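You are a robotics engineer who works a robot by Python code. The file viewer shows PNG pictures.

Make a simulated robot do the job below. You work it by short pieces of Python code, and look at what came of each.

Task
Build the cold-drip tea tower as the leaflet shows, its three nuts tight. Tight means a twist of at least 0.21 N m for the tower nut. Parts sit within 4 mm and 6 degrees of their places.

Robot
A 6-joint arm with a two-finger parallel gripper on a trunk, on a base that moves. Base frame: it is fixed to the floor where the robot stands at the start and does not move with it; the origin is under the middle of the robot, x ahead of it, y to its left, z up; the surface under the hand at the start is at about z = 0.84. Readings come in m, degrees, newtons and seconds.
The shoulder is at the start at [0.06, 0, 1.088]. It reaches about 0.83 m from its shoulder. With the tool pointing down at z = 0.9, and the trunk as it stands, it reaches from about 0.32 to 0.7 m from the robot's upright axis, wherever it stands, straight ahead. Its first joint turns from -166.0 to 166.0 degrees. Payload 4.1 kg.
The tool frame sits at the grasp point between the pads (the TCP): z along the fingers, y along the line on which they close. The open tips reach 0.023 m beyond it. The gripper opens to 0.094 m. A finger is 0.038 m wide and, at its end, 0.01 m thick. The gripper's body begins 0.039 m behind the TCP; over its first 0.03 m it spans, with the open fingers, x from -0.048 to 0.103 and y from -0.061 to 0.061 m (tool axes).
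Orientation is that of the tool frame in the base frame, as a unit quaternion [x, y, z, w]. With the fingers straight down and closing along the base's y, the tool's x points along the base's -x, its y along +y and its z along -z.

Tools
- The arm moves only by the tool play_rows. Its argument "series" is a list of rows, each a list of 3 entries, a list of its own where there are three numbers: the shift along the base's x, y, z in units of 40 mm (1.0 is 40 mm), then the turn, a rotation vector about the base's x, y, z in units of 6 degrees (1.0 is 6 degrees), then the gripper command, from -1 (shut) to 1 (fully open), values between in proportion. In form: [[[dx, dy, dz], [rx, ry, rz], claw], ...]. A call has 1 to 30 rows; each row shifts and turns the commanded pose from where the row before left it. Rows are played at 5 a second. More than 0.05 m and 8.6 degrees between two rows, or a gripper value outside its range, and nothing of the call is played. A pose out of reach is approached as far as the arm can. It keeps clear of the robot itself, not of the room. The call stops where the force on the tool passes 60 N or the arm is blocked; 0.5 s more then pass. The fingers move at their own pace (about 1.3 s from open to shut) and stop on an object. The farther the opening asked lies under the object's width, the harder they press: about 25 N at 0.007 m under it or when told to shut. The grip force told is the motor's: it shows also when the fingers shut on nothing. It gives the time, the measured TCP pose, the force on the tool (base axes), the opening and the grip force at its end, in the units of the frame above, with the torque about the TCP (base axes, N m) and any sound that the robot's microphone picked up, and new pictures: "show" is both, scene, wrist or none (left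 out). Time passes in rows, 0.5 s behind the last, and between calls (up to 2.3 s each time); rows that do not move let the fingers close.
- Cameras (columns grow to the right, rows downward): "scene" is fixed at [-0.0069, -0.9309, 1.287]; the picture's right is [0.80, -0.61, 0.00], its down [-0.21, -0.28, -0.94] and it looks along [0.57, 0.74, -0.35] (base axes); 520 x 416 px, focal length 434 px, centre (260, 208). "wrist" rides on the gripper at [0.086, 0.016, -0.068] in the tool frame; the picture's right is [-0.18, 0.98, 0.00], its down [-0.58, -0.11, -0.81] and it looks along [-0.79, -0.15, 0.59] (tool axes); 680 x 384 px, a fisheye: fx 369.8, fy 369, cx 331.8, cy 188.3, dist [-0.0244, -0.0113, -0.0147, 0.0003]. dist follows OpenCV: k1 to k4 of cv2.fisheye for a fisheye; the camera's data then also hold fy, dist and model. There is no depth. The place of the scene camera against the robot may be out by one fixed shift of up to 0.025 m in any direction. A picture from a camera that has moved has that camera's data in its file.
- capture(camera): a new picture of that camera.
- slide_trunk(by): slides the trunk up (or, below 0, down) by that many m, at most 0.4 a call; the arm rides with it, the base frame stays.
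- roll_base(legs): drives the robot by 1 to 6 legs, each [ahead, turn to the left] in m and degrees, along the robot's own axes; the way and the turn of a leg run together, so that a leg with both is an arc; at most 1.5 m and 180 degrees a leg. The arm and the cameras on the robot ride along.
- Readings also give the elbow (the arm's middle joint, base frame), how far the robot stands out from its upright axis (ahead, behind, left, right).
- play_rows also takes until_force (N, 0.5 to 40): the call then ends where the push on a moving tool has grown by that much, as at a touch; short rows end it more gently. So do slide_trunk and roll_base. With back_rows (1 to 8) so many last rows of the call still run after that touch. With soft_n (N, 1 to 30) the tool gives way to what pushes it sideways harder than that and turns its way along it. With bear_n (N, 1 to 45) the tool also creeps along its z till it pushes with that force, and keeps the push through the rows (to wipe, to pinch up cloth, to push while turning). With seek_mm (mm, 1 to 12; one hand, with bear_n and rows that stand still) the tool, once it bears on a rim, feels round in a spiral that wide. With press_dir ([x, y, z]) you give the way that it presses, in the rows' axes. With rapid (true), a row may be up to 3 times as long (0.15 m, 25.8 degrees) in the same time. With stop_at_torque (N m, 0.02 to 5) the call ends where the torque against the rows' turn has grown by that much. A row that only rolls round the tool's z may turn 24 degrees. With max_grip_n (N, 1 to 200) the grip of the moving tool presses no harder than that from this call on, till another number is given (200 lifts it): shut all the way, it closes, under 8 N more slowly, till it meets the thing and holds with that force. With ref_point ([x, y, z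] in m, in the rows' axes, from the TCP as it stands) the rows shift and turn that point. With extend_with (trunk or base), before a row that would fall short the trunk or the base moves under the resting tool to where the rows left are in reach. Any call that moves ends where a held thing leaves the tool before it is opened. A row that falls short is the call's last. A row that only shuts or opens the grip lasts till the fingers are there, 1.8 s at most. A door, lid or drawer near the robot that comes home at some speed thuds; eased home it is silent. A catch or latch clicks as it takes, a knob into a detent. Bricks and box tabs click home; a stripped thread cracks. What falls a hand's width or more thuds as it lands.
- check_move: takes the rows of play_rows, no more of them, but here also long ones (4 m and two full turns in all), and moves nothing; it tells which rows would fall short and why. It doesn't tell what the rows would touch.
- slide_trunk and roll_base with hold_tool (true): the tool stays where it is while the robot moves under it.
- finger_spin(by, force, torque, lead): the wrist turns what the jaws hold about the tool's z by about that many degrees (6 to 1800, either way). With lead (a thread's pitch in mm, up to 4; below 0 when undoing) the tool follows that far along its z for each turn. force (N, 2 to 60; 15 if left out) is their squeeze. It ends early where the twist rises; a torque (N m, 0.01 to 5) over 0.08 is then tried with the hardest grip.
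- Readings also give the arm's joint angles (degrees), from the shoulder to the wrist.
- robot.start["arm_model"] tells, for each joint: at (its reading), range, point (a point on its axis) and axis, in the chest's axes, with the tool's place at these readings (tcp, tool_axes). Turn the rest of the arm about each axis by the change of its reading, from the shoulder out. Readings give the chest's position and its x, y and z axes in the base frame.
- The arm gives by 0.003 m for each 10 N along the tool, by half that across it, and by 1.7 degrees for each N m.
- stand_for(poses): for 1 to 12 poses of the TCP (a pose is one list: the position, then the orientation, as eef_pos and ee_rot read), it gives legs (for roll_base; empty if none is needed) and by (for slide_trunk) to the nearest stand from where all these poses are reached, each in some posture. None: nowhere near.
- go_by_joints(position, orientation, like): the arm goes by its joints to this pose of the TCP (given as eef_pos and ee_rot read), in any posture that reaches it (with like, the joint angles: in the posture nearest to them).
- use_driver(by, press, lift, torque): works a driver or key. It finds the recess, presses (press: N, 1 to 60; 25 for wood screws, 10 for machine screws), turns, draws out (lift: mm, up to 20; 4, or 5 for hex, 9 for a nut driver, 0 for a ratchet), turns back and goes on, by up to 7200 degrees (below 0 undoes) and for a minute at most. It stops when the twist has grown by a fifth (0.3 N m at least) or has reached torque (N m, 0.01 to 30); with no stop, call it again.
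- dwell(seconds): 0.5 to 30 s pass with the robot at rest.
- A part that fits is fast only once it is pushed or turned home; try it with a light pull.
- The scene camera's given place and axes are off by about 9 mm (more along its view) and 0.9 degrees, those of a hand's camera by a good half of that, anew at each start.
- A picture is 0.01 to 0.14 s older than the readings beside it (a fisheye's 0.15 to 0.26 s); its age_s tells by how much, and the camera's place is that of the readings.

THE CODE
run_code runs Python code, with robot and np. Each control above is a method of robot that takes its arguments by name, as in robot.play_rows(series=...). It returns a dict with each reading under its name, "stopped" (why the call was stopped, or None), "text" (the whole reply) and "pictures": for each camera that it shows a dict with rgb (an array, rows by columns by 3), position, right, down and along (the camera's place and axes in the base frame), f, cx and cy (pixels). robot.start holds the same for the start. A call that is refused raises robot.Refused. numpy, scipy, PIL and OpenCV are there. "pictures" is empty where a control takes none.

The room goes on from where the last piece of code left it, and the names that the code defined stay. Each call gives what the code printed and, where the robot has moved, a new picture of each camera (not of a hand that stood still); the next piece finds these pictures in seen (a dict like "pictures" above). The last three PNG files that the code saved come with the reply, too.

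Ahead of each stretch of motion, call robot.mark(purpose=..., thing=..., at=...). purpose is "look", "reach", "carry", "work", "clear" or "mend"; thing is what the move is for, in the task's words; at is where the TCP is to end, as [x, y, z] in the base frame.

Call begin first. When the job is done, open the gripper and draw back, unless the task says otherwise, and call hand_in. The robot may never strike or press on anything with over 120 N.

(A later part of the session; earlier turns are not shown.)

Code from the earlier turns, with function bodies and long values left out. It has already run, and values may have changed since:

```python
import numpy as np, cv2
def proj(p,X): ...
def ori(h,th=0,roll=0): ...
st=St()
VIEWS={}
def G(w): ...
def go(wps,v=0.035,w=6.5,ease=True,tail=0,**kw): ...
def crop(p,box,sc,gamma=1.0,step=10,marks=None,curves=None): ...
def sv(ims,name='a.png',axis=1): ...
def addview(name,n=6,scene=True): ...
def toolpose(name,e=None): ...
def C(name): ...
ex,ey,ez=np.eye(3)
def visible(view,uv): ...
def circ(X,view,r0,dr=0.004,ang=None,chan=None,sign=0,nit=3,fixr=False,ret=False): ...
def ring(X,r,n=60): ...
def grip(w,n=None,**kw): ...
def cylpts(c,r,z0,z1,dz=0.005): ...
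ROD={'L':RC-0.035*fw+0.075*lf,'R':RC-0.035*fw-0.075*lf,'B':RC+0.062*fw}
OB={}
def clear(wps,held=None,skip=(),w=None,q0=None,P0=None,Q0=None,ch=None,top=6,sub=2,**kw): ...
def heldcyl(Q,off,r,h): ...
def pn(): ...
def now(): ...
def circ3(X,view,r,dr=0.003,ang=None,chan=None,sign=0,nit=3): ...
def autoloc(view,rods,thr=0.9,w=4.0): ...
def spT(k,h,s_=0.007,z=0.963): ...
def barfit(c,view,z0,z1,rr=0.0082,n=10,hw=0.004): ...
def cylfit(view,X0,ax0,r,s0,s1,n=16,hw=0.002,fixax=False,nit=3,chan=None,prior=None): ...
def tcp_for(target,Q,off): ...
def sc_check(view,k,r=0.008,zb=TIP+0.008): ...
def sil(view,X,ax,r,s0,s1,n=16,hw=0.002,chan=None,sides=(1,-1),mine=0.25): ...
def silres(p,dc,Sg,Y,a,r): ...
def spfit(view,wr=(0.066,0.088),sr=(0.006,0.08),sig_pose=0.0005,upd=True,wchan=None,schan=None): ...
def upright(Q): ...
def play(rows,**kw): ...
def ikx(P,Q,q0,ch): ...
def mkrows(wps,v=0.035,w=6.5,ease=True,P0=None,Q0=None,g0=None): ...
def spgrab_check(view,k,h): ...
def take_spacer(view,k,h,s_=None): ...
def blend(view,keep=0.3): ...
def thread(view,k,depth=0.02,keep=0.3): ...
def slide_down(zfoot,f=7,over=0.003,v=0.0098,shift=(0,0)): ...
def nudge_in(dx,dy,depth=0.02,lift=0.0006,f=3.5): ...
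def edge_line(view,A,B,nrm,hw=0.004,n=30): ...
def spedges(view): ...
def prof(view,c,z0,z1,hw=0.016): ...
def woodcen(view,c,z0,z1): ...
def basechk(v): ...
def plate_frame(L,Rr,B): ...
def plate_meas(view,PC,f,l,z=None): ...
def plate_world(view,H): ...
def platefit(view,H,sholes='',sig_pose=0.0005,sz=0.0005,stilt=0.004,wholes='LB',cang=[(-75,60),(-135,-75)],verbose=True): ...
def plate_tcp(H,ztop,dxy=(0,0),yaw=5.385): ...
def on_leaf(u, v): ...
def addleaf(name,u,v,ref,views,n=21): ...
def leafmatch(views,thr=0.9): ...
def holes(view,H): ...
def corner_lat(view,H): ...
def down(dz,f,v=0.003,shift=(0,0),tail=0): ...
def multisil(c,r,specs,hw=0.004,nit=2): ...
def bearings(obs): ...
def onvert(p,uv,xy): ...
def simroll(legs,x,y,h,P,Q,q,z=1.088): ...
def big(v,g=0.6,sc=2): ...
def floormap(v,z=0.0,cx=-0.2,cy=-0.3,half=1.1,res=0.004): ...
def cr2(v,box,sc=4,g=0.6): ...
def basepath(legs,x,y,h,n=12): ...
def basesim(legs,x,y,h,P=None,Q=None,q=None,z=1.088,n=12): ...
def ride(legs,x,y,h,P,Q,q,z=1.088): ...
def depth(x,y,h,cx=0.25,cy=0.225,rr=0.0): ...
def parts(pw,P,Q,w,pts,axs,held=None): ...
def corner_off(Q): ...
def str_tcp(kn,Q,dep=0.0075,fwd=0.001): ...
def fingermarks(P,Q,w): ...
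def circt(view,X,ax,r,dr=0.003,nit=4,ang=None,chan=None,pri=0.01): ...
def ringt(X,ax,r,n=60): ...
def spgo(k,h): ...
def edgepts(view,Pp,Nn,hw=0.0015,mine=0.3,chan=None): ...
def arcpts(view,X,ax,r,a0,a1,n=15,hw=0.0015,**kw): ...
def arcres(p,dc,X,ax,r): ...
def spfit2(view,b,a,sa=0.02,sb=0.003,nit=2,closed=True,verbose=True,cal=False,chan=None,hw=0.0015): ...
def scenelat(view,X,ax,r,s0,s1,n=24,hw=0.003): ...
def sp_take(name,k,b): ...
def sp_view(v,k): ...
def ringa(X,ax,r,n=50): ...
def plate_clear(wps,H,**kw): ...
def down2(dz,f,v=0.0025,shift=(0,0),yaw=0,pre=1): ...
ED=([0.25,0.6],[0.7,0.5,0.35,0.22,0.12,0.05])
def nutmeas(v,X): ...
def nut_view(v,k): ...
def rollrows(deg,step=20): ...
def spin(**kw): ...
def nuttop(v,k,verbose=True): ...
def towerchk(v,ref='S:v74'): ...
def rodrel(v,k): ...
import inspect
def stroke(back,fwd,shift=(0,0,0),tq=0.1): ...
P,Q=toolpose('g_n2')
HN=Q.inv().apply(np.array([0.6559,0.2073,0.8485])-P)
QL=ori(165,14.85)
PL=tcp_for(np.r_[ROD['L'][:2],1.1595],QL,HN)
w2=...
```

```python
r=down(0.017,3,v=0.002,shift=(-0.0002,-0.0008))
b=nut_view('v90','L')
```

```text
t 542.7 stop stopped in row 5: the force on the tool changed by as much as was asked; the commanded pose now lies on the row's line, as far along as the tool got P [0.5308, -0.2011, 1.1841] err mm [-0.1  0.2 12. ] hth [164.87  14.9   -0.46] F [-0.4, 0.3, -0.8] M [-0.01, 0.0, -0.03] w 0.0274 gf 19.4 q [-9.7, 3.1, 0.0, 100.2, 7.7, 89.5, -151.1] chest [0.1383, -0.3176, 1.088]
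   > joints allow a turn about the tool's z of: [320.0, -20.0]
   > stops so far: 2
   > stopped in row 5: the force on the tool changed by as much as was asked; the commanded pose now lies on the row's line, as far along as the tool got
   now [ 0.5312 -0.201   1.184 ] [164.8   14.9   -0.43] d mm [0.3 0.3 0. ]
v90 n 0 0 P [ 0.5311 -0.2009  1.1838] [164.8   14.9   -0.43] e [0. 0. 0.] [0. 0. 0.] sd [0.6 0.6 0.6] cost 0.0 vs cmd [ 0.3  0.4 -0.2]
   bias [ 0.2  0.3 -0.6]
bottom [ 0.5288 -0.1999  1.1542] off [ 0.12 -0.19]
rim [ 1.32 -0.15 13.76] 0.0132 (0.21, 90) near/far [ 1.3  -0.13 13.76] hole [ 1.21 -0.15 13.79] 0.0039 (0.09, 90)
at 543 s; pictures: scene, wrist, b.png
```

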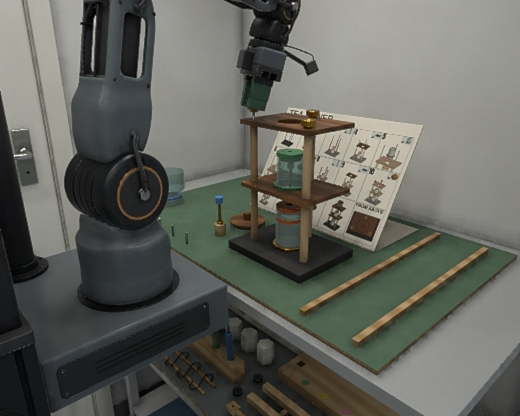

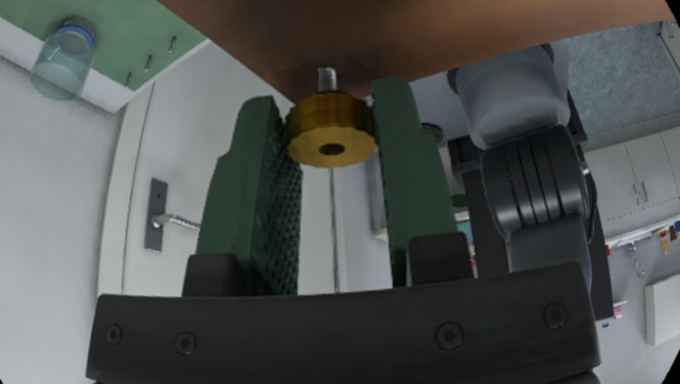

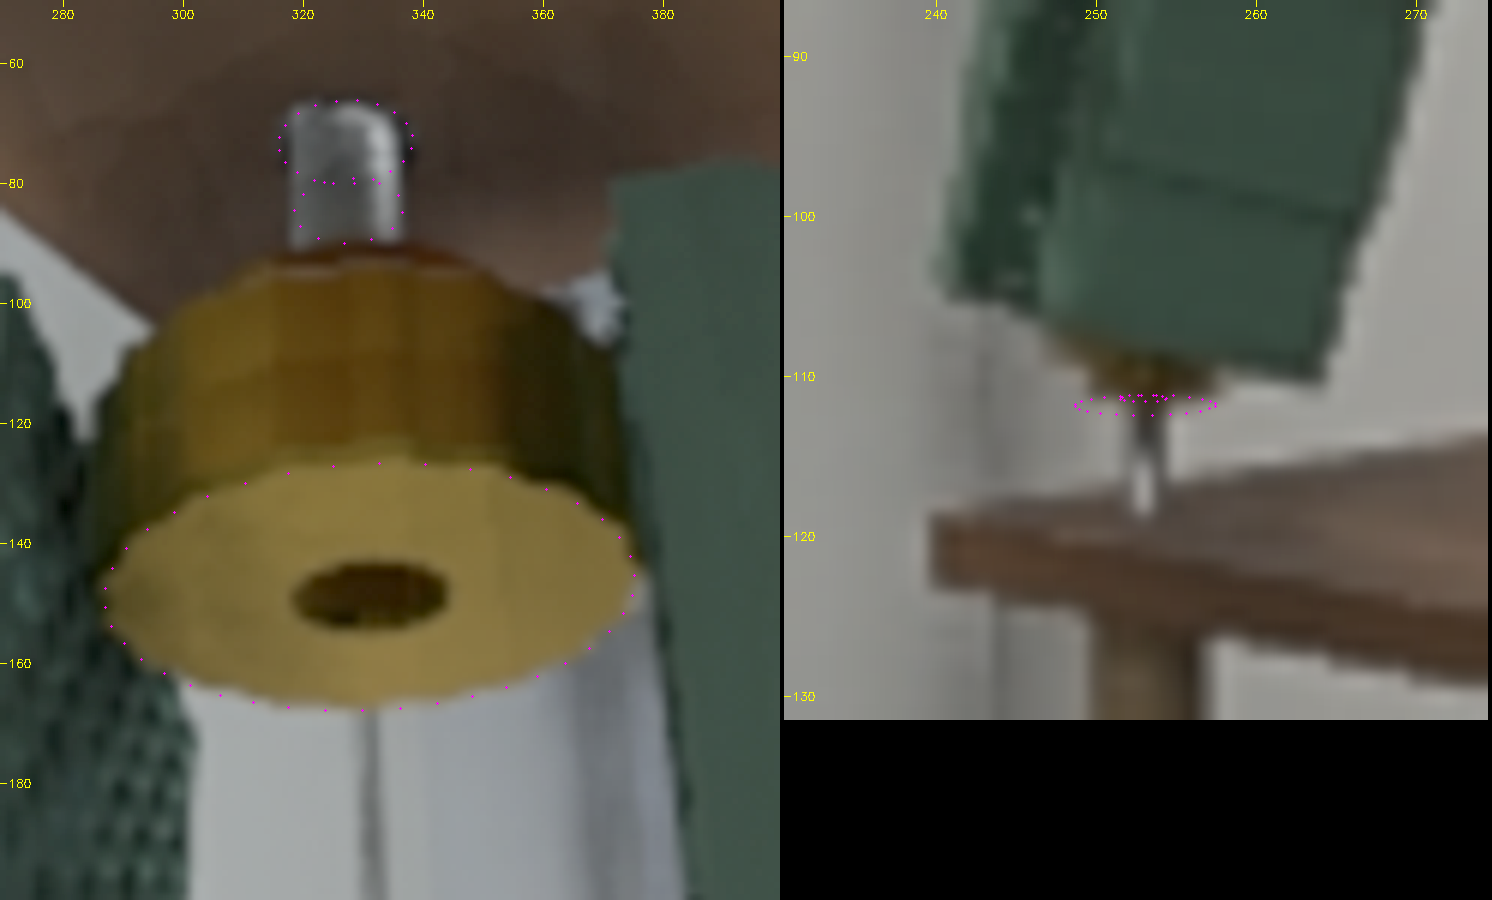

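```python
for v,rows_b in (('S:v89',(107,108)),('S:v90',(110,))):
    I=C(v)['f32']
    for y in range(106,118):
        print(v,y,np.round(I[y,246:261,2]).astype(int))
    print()
```

```text
S:v89 106 [96 81 54 46 31 28 24 28 33 37 39 39 37 36 37]
S:v89 107 [ 99 101 100  92  40  16  13  15  22  20  25  32  50  60  56]
S:v89 108 [ 98 108 111 104  48  21  23  21  18  23  25  53 114 140 131]
S:v89 109 [100 109 113 111  69  61  64  65  56  67  69  92 133 137 136]
S:v89 110 [100 106 109 115 115 122 126 130 134 135 133 131 134 131 131]
S:v89 111 [ 99 106 109 114 120 124 126 122 124 136 132 130 130 130 130]
S:v89 112 [ 99 106 110 114 120 122  96  59  68 134 132 129 130 129 129]
S:v89 113 [ 99 106 110 114 120 122  95  48  58 137 132 129 129 129 130]
S:v89 114 [ 97 105 109 113 120 122  95  56  62 138 134 130 131 131 132]
S:v89 115 [ 97 104 108 114 120 123  97  87  68 139 135 132 134 134 135]
S:v89 116 [101 107 110 116 118 120 100 124  76 124 111  95  92  79  65]
S:v89 117 [ 98 104  99  94  87  76  81 135  68  63  58  52  55  51  48]

S:v90 106 [45 52 50 45 43 44 44 46 46 45 46 46 46 46 45]
S:v90 107 [86 58 41 37 37 40 42 45 45 44 44 45 44 44 44]
S:v90 108 [100  73  48  33  30  31  34  38  40  42  42  42  41  41  41]
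S:v90 109 [101  84  68  50  30  23  14  20  14  22  31  35  42  38  39]
S:v90 110 [ 96 102 105  96  42  20  15  21   9  14  19  37  76  74  74]
S:v90 111 [ 96 105 108 100  56  42  27  14  12  30  36  54  97 134 140]
S:v90 112 [ 99 105 108 111 110 112  70  26  36  93 107 121 131 134 134]
S:v90 113 [ 98 104 107 112 122 126  89  34  56 139 136 132 131 130 129]
S:v90 114 [ 97 104 106 111 122 125  90  44  59 140 136 132 131 132 133]
S:v90 115 [ 98 104 108 113 122 124  94  80  64 140 135 131 133 134 136]
S:v90 116 [100 107 112 115 117 122  99 122  72 124 111  94  92  78  64]
S:v90 117 [ 98 105 100  93  86  78  80 132  62  62  57  50  51  48  44]
at 543 s; pictures: none, as the robot has not moved
```

```python
r=down(0.0115,3,v=0.002,shift=(-0.0007,0.0003))
b=nut_view('v91','L')
```

```text
t 544.2 stop None P [0.5299, -0.2021, 1.1738] err mm [-0.3 -1.1  1.3] hth [164.87  14.9   -0.46] F [-0.7, 0.7, -0.3] M [0.05, 0.02, 0.01] w 0.0274 gf 18.9 q [-9.7, 3.3, 0.0, 101.7, 7.7, 87.9, -151.4] chest [0.1383, -0.3174, 1.088]
   > joints allow a turn about the tool's z of: [320.0, -20.0]
   > stops so far: 2
   now [ 0.5305 -0.2012  1.1738] [164.84  14.93  -0.42] d mm [ 0.4 -0.2  1.4]
v91 n 0 0 P [ 0.5305 -0.2011  1.1735] [164.84  14.93  -0.42] e [0. 0. 0.] [0. 0. 0.] sd [0.6 0.6 0.6] cost 0.0 vs cmd [ 0.4 -0.1  1.1]
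   bias [ 0.2  0.2 -0.6]
bottom [ 0.5282 -0.2     1.1439] off [-0.52 -0.34]
rim [ 1.33 -0.14 13.76] 0.0132 (0.21, 90) near/far [ 1.3  -0.22 13.77] hole [ 1.23 -0.18 13.78] 0.0039 (0.08, 90)
at 544 s; pictures: scene, wrist, b.png
```

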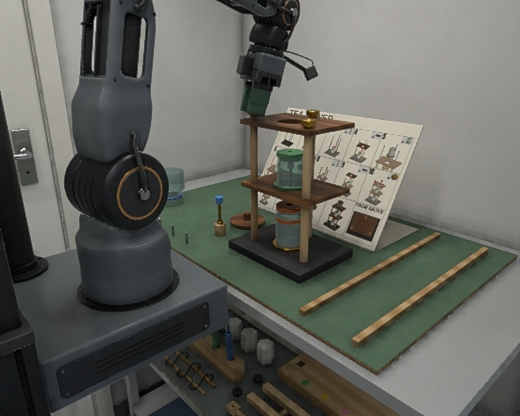

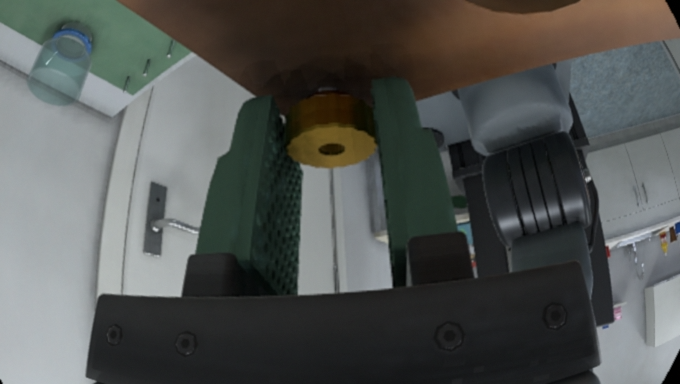

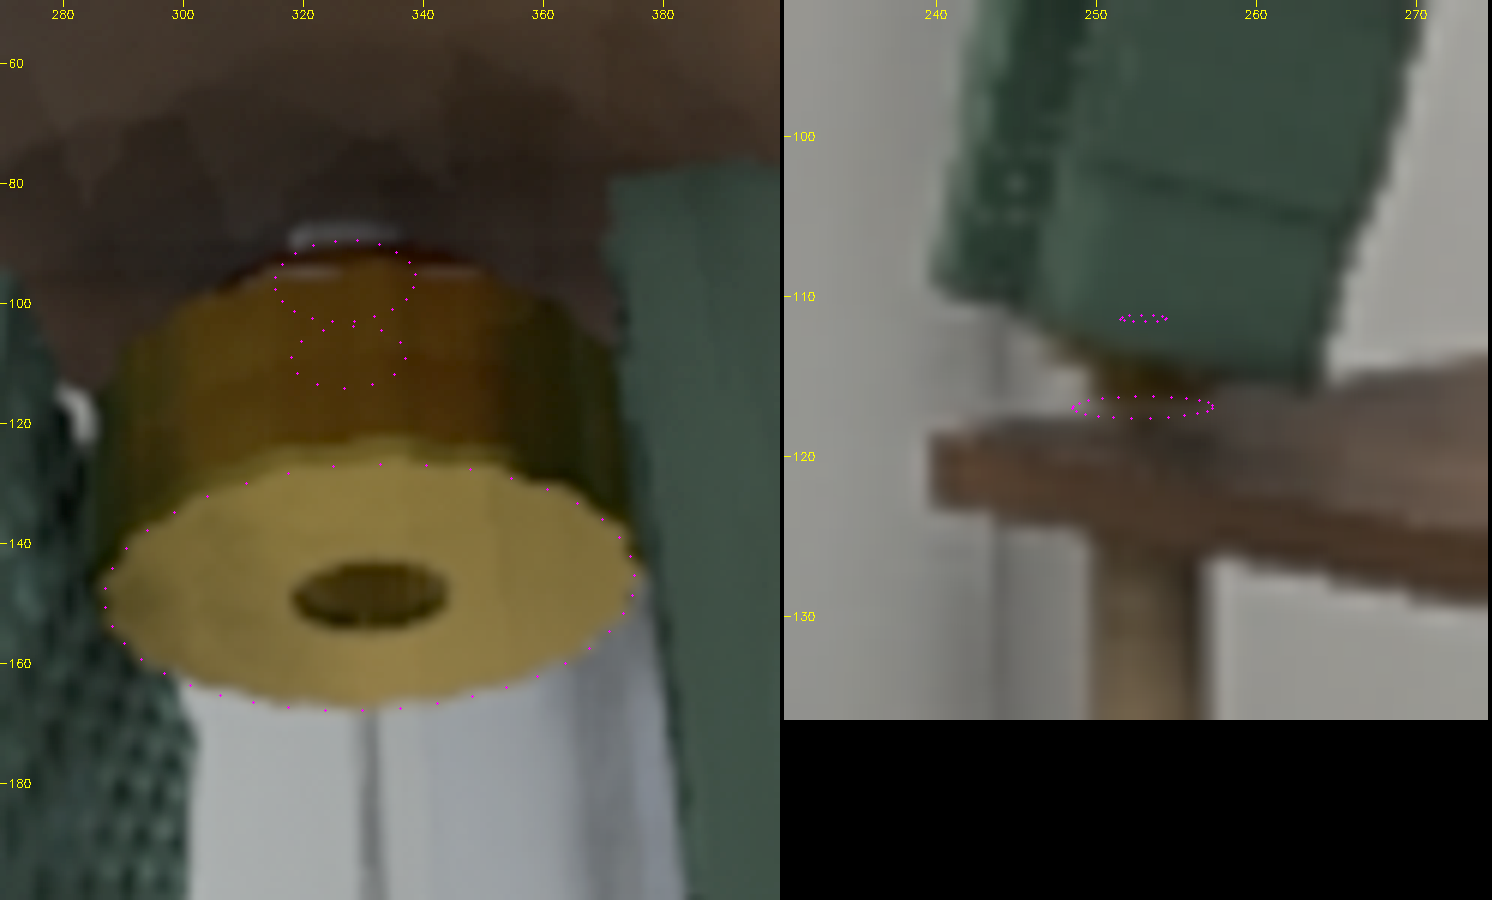

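```python
robot.mark(purpose='reach',thing='brass nut',at=[0.5284,-0.1999,1.170])
rows=[[[0,0,0],[0,0,0],G(0.040)]]+mkrows([(np.array([0.5283,-0.1998,1.1700]),ori(165,0),G(0.040))],g0=G(0.040),w=5)[0]
rows+=[[[0,0,0],[0,0,0],G(0.040)]]
r=play(rows); pn()
addview('v92',n=8); X=nuttop('v92','L'); P,Q=toolpose('v92'); nutmeas('v92',np.r_[ROD['L'][:2],1.159]); towerchk('S:v92')
sv([crop(C('v92'),(250,70,420,210),6,0.7,20)],'b.png')
```

```text
t 546.9 stop None P [0.5283, -0.2009, 1.1726] err mm [ 0.  -1.1  2.6] hth [164.83  -0.02   0.11] F [-0.3, 0.5, 0.0] M [-0.01, -0.05, 0.01] w 0.0399 gf 0.1 q [-13.9, -4.0, 0.0, 109.1, -0.1, 74.8, -146.0] chest [0.1382, -0.3176, 1.088]
   > joints allow a turn about the tool's z of: [310.0, -20.0]
   > stops so far: 2
   now [ 0.5288 -0.2002  1.1719] [164.83  -0.08   0.07] d mm [ 0.5 -0.4  1.9]
v92 TCP [ 0.5287 -0.2002  1.1716] nut top [ 0.5285 -0.2002  1.1605] side 0.52
rim [-1.06 -0.3  12.56] 0.0138 (0.2, 90) near/far [-1.52 -0.37 12.55] hole [-1.91 -0.25 12.55] 0.0039 (0.1, 90)
S:v92 px shifts [[0.11999999731779099, 0.029999999329447746], [-0.10999999940395355, -0.09000000357627869], [0.019999999552965164, 0.009999999776482582], [0.05000000074505806, -0.3499999940395355], [-0.07000000029802322, 0.17000000178813934]]
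at 547 s; pictures: scene, wrist, b.png
```

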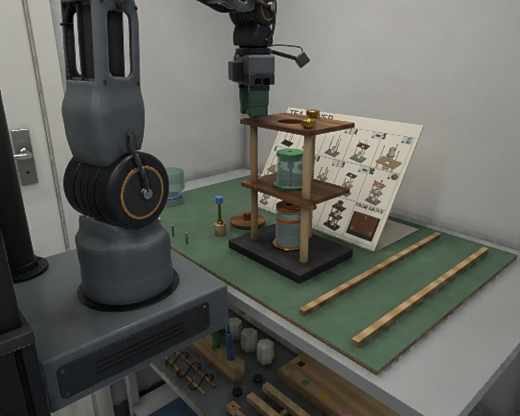

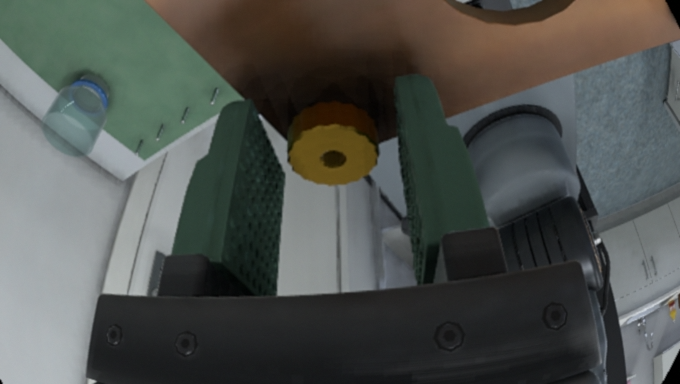

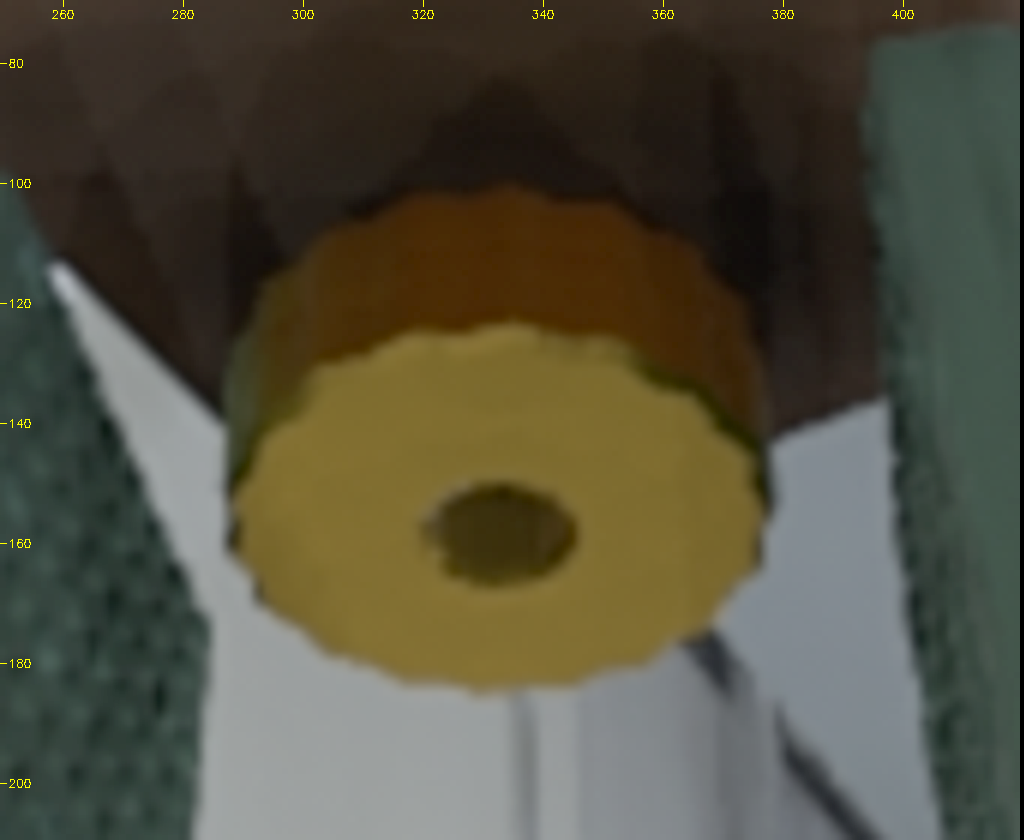

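```python
robot.mark(purpose='work',thing='brass nut',at=[0.5284,-0.1999,1.168])
r=grip(0,20)
r=play(rollrows(295),bear_n=4); pn()
st.P=np.r_[st.P[:2],now()[0][2]]
addview('v93',n=6); nuttop('v93','L'); towerchk('S:v93')
```

```text
t 547.8 stop None P [0.5284, -0.2006, 1.1725] err mm [ 0.1 -0.8  2.5] hth [164.83   0.     0.  ] F [0.2, -0.1, 0.2] M [0.0, 0.0, -0.01] w 0.0272 gf 17.6 q [-13.9, -4.0, 0.0, 109.1, -0.1, 74.8, -145.9] chest [0.1384, -0.3176, 1.088]
   > mean force: [0.05, 0.03, 0.02]
   > joints allow a turn about the tool's z of: [310.0, -20.0]
   > stops so far: 2
t 551.5 stop None P [0.5288, -0.2008, 1.1718] err mm [ 0.5 -1.   1.8] hth [-130.46    0.06   -0.15] F [0.7, -0.6, 3.0] M [0.04, 0.09, 0.02] w 0.0271 gf 18.0 q [-13.9, -3.9, 0.0, 109.2, 0.0, 74.7, 149.3] chest [0.1383, -0.3177, 1.088]
   > joints allow a turn about the tool's z of: [20.0, -320.0]
   > stops so far: 2
   now [ 0.5289 -0.2     1.1708] [-130.48    0.03   -0.08] d mm [ 0.6 -0.2  0.8]
v93 TCP [ 0.5285 -0.2001  1.1706] nut top [ 0.5288 -0.1999  1.1592] side 0.2
S:v93 px shifts [[0.11999999731779099, 0.03999999910593033], [-0.1899999976158142, -0.05000000074505806], [0.019999999552965164, 0.029999999329447746], [-0.029999999329447746, -0.25999999046325684], [-0.07999999821186066, 0.1599999964237213]]
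at 551 s; pictures: scene, wrist
```

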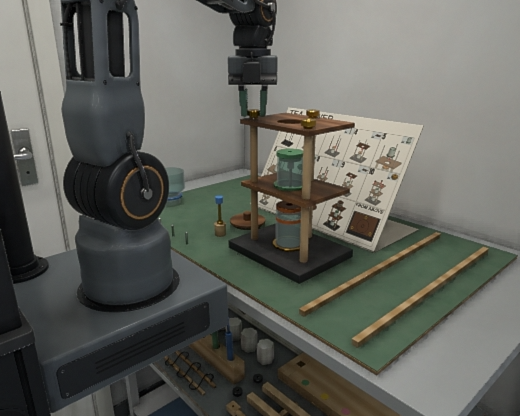

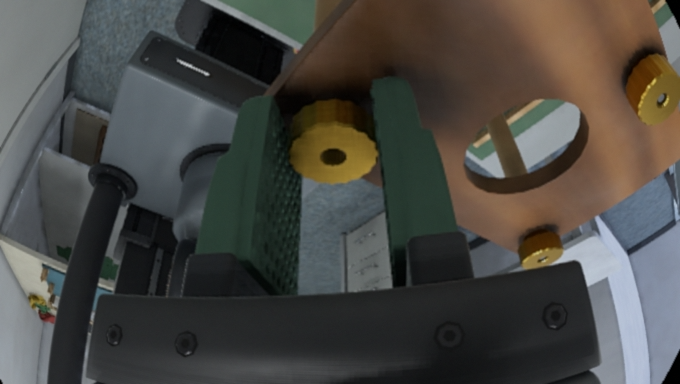

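```python
for i in range(2):
    r=stroke(295,295)
    addview('v94_%d'%i,n=4); nuttop('v94_%d'%i,'L')
    if r['stopped']: break
towerchk('S:v94_%d'%i)
sv([crop(C('v94_%d'%i),(270,70,400,200),6,0.7,20)],'b.png')
```

```text
t 556.4 stop None P [0.5295, -0.2005, 1.1687] err mm [ 1.2 -0.7 -2.1] hth [164.83  -0.1   -0.13] F [0.4, -0.9, 1.0] M [-0.01, 0.02, 0.01] w 0.0259 gf 20.2 q [-13.9, -3.9, 0.0, 109.5, -0.1, 74.2, -146.1] chest [0.1384, -0.3176, 1.088]
   > joints allow a turn about the tool's z of: [310.0, -20.0]
   > stops so far: 2
t 560.0 stop None P [0.5297, -0.1998, 1.167] err mm [ 1.4  0.  -3. ] hth [-130.31   -0.1    -0.21] F [0.7, 0.7, 0.7] M [-0.02, -0.02, 0.02] w 0.0253 gf 19.1 q [-13.8, -3.9, 0.0, 109.6, 0.2, 74.2, 149.0] chest [0.1384, -0.3177, 1.088]
   > joints allow a turn about the tool's z of: [20.0, -320.0]
   > stops so far: 2
   now [ 0.5292 -0.1998  1.1678] [-130.33   -0.14   -0.16] d mm [ 0.9  0.  -2.1]
v94_0 TCP [ 0.5292 -0.1999  1.168 ] nut top [ 0.529  -0.2001  1.1577] side 0.5
t 565.4 stop None P [0.5306, -0.2003, 1.1672] err mm [ 2.3 -0.5 -2.8] hth [164.94  -0.08  -0.24] F [0.5, -1.0, 0.1] M [0.06, 0.03, 0.0] w 0.0274 gf 17.7 q [-13.7, -3.9, 0.0, 109.7, 0.2, 73.9, -146.3] chest [0.1384, -0.3176, 1.088]
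   > joints allow a turn about the tool's z of: [310.0, -20.0]
   > stops so far: 2
t 569.0 stop None P [0.5307, -0.2009, 1.1663] err mm [ 2.4 -1.1 -2.8] hth [-130.46   -0.25   -0.26] F [0.3, 0.1, -0.5] M [0.02, 0.03, 0.02] w 0.0274 gf 18.9 q [-13.8, -3.7, 0.0, 109.7, 0.3, 74.0, 149.0] chest [0.1385, -0.3176, 1.088]
   > joints allow a turn about the tool's z of: [20.0, -320.0]
   > stops so far: 2
   now [ 0.5298 -0.1997  1.1663] [-130.42   -0.2    -0.26] d mm [ 1.5  0.1 -2.8]
v94_1 TCP [ 0.5297 -0.1996  1.1662] nut top [ 0.529  -0.2002  1.1565] side 0.58
S:v94_1 px shifts [[0.15000000596046448, 0.03999999910593033], [-0.09000000357627869, -0.09000000357627869], [-0.019999999552965164, 0.029999999329447746], [0.30000001192092896, -0.6499999761581421], [-0.05000000074505806, 0.17000000178813934]]
at 569 s; pictures: scene, wrist, b.png
```

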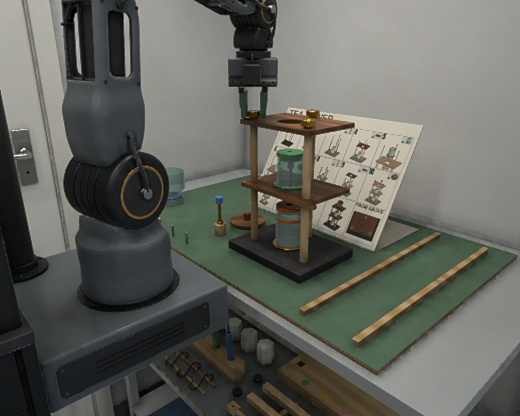

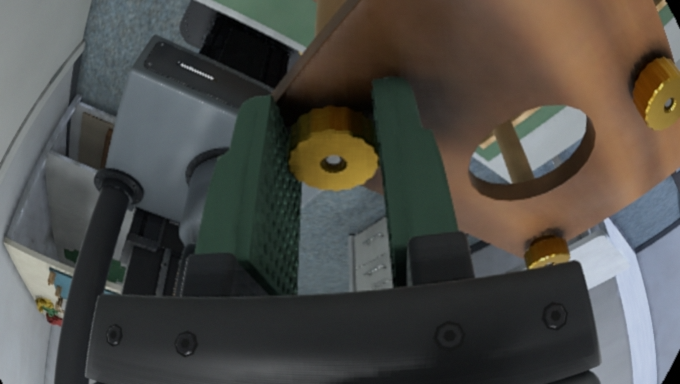

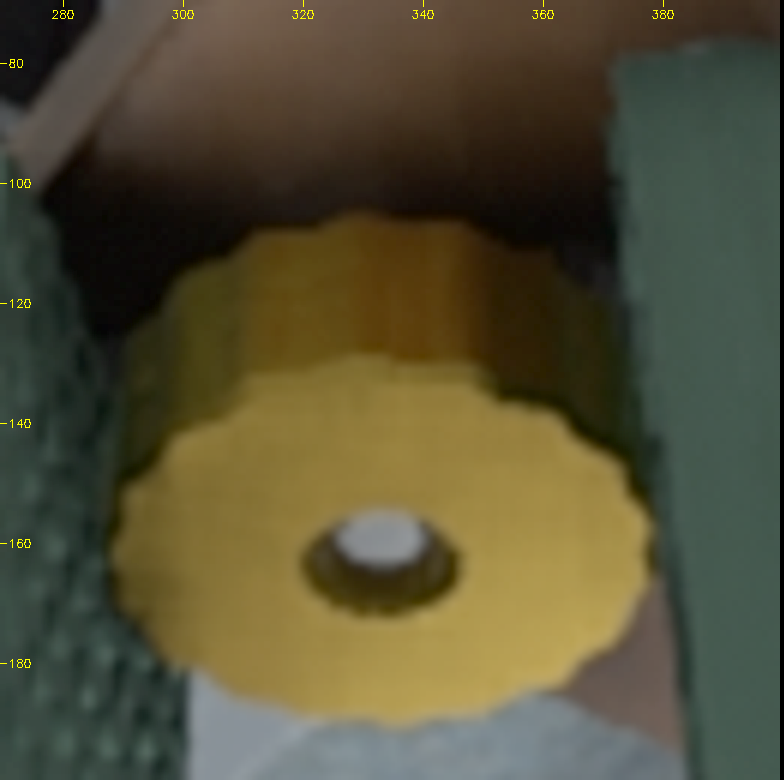

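```python
zt=st.Q.apply(ez); back=240; n=11; w=np.ones(n+1); w[0]=0.4; w[-1]=0.6; w=w/w.sum()
rows=[[[0,0,0],[0,0,0],G(0.040)]]+[[list(map(float,np.array([-0.0008,0,0.003])*a/0.04)),list(map(float,-zt*a*back/6)),G(0.040)] for a in w]
r=play(rows); pn()
r=spin(by=900,lead=1.0,torque=0.3)
addview('v95',n=6); nuttop('v95','L'); towerchk('S:v95')
sv([crop(C('v95'),(270,70,400,200),6,0.7,20)],'b.png')
```

```text
t 573.5 stop None P [0.5264, -0.1998, 1.17] err mm [-1.1  0.  -2.1] hth [109.54   0.07  -0.09] F [0.6, 0.9, 0.1] M [-0.02, 0.03, 0.01] w 0.0402 gf 0.1 q [-13.9, -4.2, 0.0, 109.6, 0.0, 74.6, -90.7] chest [0.1383, -0.3176, 1.088]
   > joints allow a turn about the tool's z of: [260.0, -80.0]
   > stops so far: 2
   now [ 0.5271 -0.2001  1.1699] [109.52   0.04  -0.05] d mm [-0.4 -0.3 -2.2]
t: 611.4
eef_pos: [0.5286, -0.1999, 1.169]
ee_rot: [-0.287, 0.958, -0.001, 0.004]
ft_force: [0.1, 0.1, 0.3]
mean force: [0.15, -0.16, -0.15]
moment: [0.05, 0.02, -0.02]
gripper_width: 0.0409
grip_force: 0.1
joint angles: [-14.0, -4.1, 0.0, 109.7, -0.1, 74.0, -14.5]
elbow: [0.2101, -0.3072, 1.4011]
trunk travel left (down, up): [-0.518, 0.072]
robot x, y, heading: [0.1421, -0.3173, 4.9]
stands out: [0.448, 0.264, 0.27, 0.268]
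chest position: [0.1384, -0.3176, 1.088]
chest axes: [[0.9963, 0.0855, 0.0], [-0.0855, 0.9963, -0.0001], [0.0, 0.0001, 1.0]]
stops so far: 2
fingers rolled: 496.0
strokes: 5
stopped: the twist at the wrist rose to the torque asked for
[33.39  0.39 -0.22]
v95 TCP [ 0.5289 -0.1993  1.1687] nut top [ 0.5287 -0.1997  1.1584] side 0.02
S:v95 px shifts [[0.10000000149011612, 0.05000000074505806], [-0.1599999964237213, -0.03999999910593033], [-0.05999999865889549, 0.019999999552965164], [0.4399999976158142, -0.3400000035762787], [-0.09000000357627869, 0.10000000149011612]]
at 611 s; pictures: scene, wrist, b.png
```

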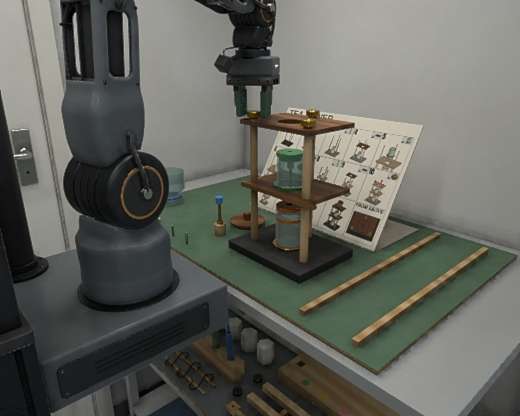

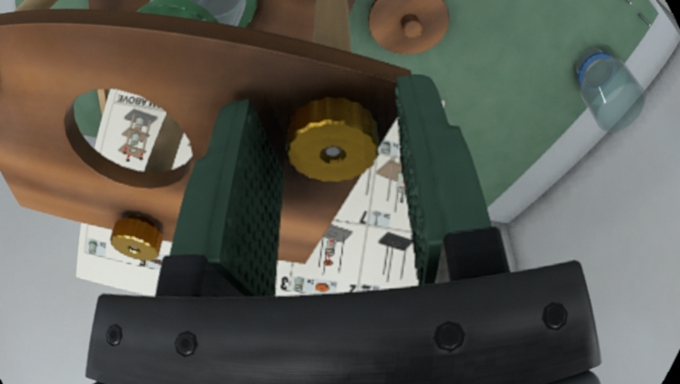

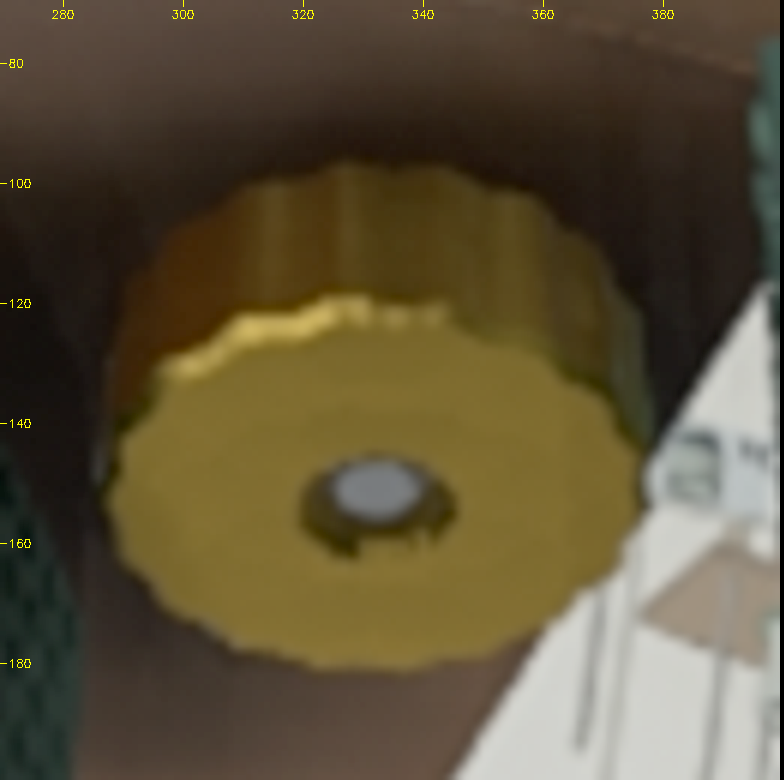

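```python
OB['nutL']=cylpts(ROD['L'],0.0135,1.1405,1.157)
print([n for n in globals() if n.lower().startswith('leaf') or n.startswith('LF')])
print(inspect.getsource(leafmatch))
res=[]
for v in VIEWS:
    try:
        p=C(v); X=np.array([0.5078,0.1938,0.90]); uv=proj(p,X); d=np.linalg.norm(X-p['position'])
        if 20<uv[0]<660 and 10<uv[1]<370 and (X-p['position'])@p['along']>0: res.append((round(d,3),v,np.round(uv).tolist(),bool(visible(v,uv[None]))))
    except Exception as e: pass
print(sorted(res)[:25])
```

```text
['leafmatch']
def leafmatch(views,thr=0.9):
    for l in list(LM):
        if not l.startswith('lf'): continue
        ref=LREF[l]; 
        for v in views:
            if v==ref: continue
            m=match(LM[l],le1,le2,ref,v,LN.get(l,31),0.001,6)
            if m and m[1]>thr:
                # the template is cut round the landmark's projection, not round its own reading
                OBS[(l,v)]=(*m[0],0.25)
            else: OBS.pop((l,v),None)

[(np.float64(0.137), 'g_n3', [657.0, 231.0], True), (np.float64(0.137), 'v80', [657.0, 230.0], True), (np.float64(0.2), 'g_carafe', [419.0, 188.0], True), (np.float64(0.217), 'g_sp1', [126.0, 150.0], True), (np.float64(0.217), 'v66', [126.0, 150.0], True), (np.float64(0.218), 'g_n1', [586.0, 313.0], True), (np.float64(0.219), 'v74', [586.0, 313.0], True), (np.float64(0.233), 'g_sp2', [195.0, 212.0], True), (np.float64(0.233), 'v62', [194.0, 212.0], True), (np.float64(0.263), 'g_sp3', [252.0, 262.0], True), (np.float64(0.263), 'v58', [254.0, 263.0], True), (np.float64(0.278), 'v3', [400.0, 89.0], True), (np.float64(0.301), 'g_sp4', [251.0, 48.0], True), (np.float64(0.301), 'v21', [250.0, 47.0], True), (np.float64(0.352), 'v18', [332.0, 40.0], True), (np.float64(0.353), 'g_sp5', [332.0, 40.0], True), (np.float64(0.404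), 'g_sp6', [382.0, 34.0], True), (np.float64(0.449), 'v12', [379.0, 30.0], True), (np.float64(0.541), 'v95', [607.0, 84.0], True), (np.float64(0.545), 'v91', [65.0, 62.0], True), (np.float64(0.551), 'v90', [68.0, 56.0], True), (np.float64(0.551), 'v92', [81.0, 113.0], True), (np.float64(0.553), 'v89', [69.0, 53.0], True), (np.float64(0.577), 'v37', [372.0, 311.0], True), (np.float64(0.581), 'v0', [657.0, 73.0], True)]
at 611 s; pictures: none, as the robot has not moved
```

```python
BW=np.array([0.5078,0.1938,0])
def cropX(v,X,half,sc,g=0.8,rot=False,**kw):
    p=C(v); u,w_=np.round(proj(p,X)).astype(int); H,W=p['rgb'].shape[:2]
    box=(max(0,u-half),max(0,w_-half),min(W,u+half),min(H,w_+half)); im=crop(p,box,sc,g,20 if not rot else 0,**kw)
    return im[::-1,::-1].copy() if rot else im
sv([cropX('g_carafe',BW+[0,0,0.90],130,3,rot=True),cropX('v66',BW+[0,0,0.90],130,3,rot=True)],'a.png')
sv([cropX('v62',BW+[0,0,0.90],120,3,rot=True),cropX('v3',BW+[0,0,0.90],100,4,rot=True)],'b.png')
print(toolpose('g_carafe')[0],C('g_carafe')['position'],C('v66')['position'],C('v62')['position'],C('v3')['position'])
```

```text
[0.5147 0.0924 0.9147] [ 0.4752 -0.0002  0.935 ] [0.3518 0.1443 1.0422] [0.3576 0.0863 1.0422] [ 0.4633 -0.0531  1.0202]
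at 611 s; pictures: a.png, b.png
```

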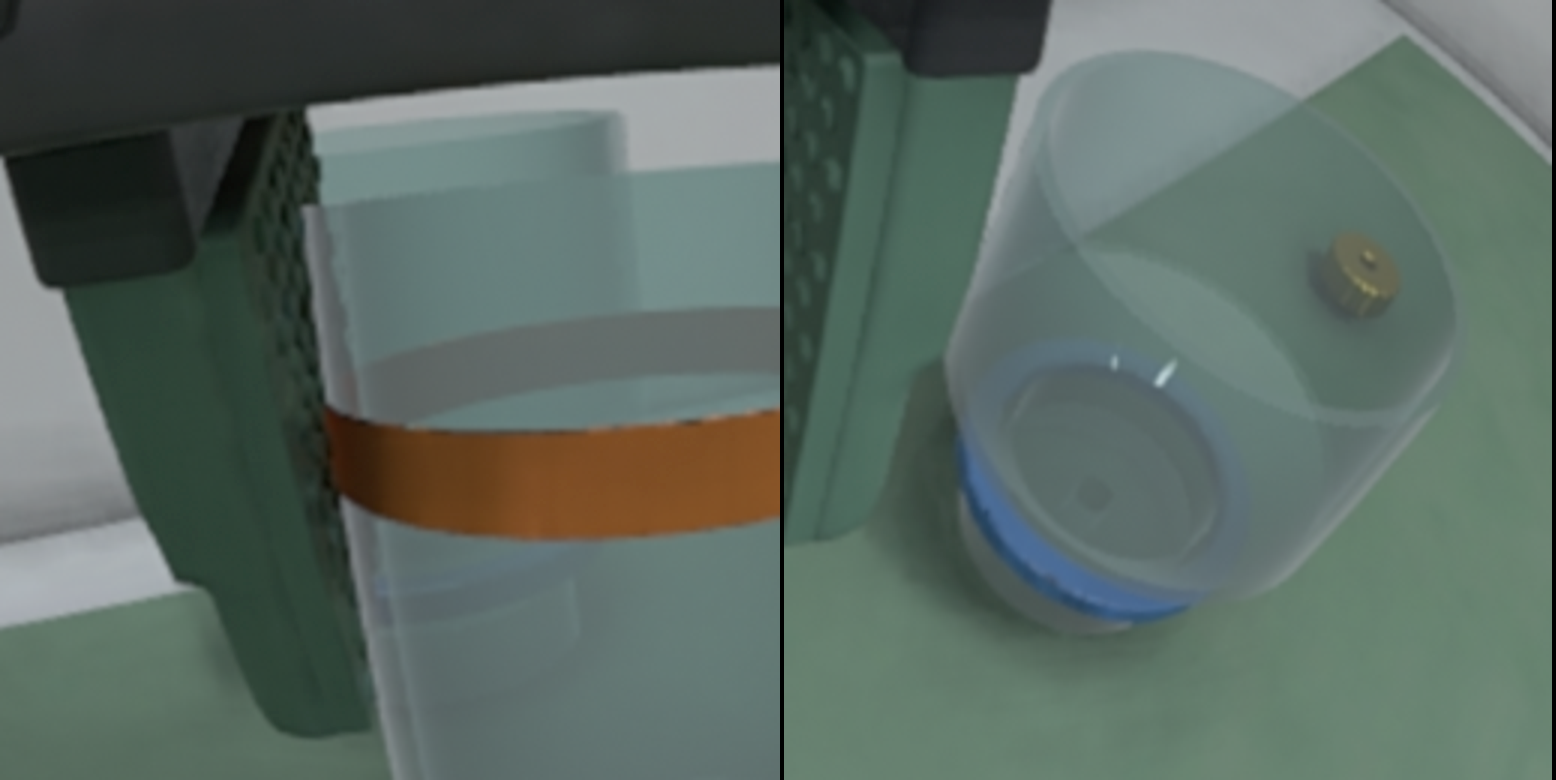

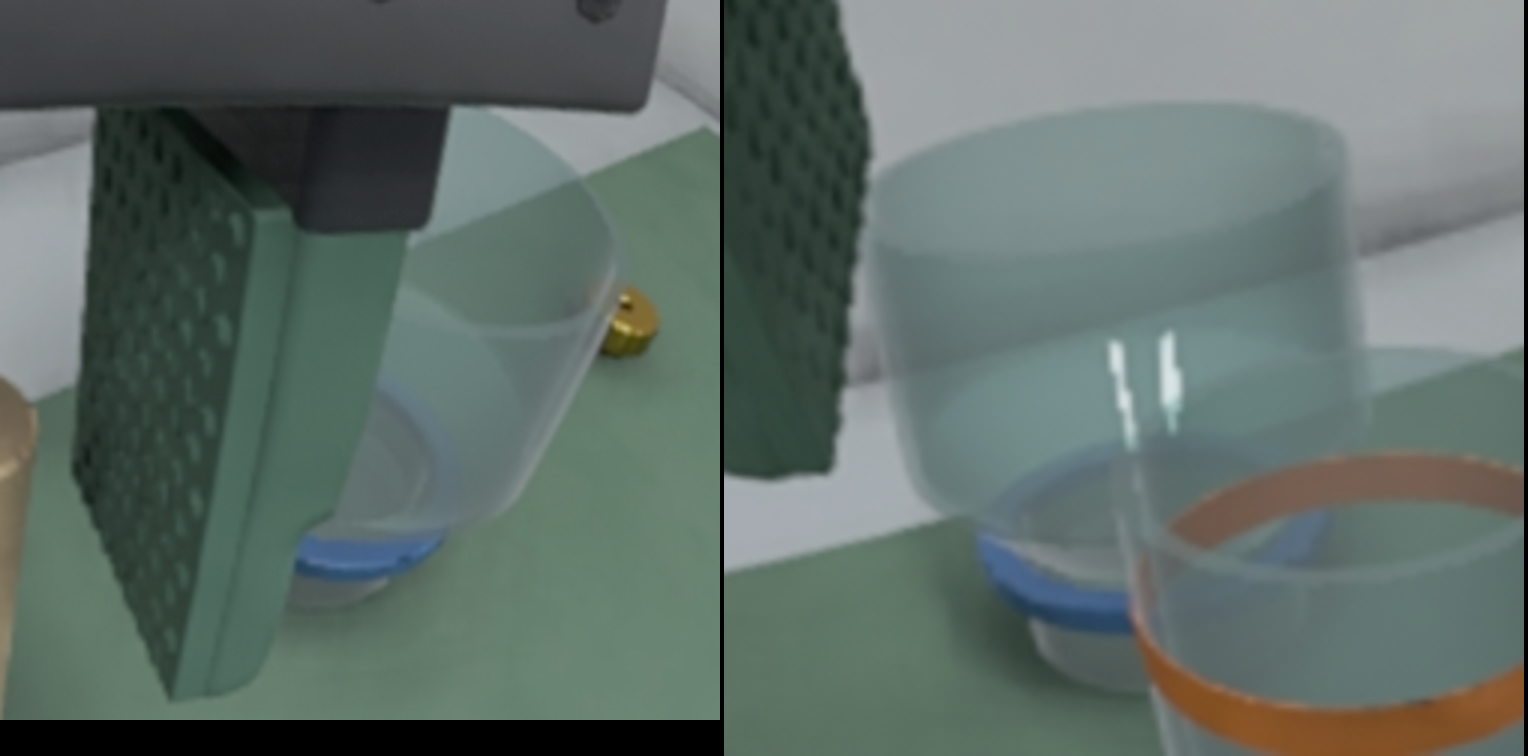

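```python
c,r_=multisil(BW,0.044,[('v66',0.905,0.94,(1,-1)),('v3',0.905,0.94,(1,-1)),('v21',0.915,0.94,(1,-1)),('v18',0.915,0.94,(1,-1)),('v95',0.9,0.94,(1,-1)),('v91',0.9,0.94,(1,-1))],hw=0.004,nit=3)
for v in ('v66','v3','v21','v18'):
    hd=np.degrees(np.arctan2(*(c[:2]-C(v)['position'][:2])[::-1]))
    print(v,circ3(np.r_[c[:2],0.9445],v,r_,0.003,ang=[(hd-85,hd+85)]),circ(np.r_[c[:2],0.9445],v,r_,0.003,ang=[(hd-85,hd+85)]))
cv=[ring(np.r_[c[:2],0.9445],r_,60),ring(np.r_[c[:2],0.893],r_,60),ring(np.r_[c[:2],0.877],0.035,40),ring(np.r_[c[:2],0.872],0.035,40),ring(np.r_[c[:2],0.848],0.027,40),ring(np.r_[c[:2],0.852],0.004,12)]
sv([cropX('v66',BW+[0,0,0.90],115,4,curves=cv,rot=True),cropX('v3',BW+[0,0,0.90],85,4,curves=cv,rot=True)],'a.png')
sv([cropX('v95',BW+[0,0,0.90],55,7,curves=cv,rot=True),cropX('S:v95',BW+[0,0,0.90],28,14,curves=cv)],'b.png')
```

```text
[0.5103 0.1959 0.    ] 0.0448 [('v66', 18, 0.1, 0.08), ('v3', 20, -0.52, 0.29), ('v21', 10, 0.44, -0.46), ('v18', 10, -0.11, 0.15), ('v95', 20, -0.17, -0.03), ('v91', 19, -0.65, -0.5)]
v66 (array([0.5091, 0.1955, 0.943 ]), 0.23, 57) (array([0.5069, 0.1947, 0.9445]), np.float64(0.04418758786523143), 0.28, 57)
v3 (array([0.5089, 0.193 , 0.9447]), 0.49, 57) (array([0.5097, 0.194 , 0.9445]), np.float64(0.04438886629648027), 0.41, 57)
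v21 (array([0.5038, 0.1855, 0.944 ]), 0.74, 47) (array([0.5122, 0.1984, 0.9445]), np.float64(0.04584914546524582), 0.49, 49)
v18 (array([0.498 , 0.1708, 0.9435]), 0.54, 42) (array([0.5114, 0.1971, 0.9445]), np.float64(0.043774706902672725), 0.62, 49)
at 611 s; pictures: a.png, b.png
```

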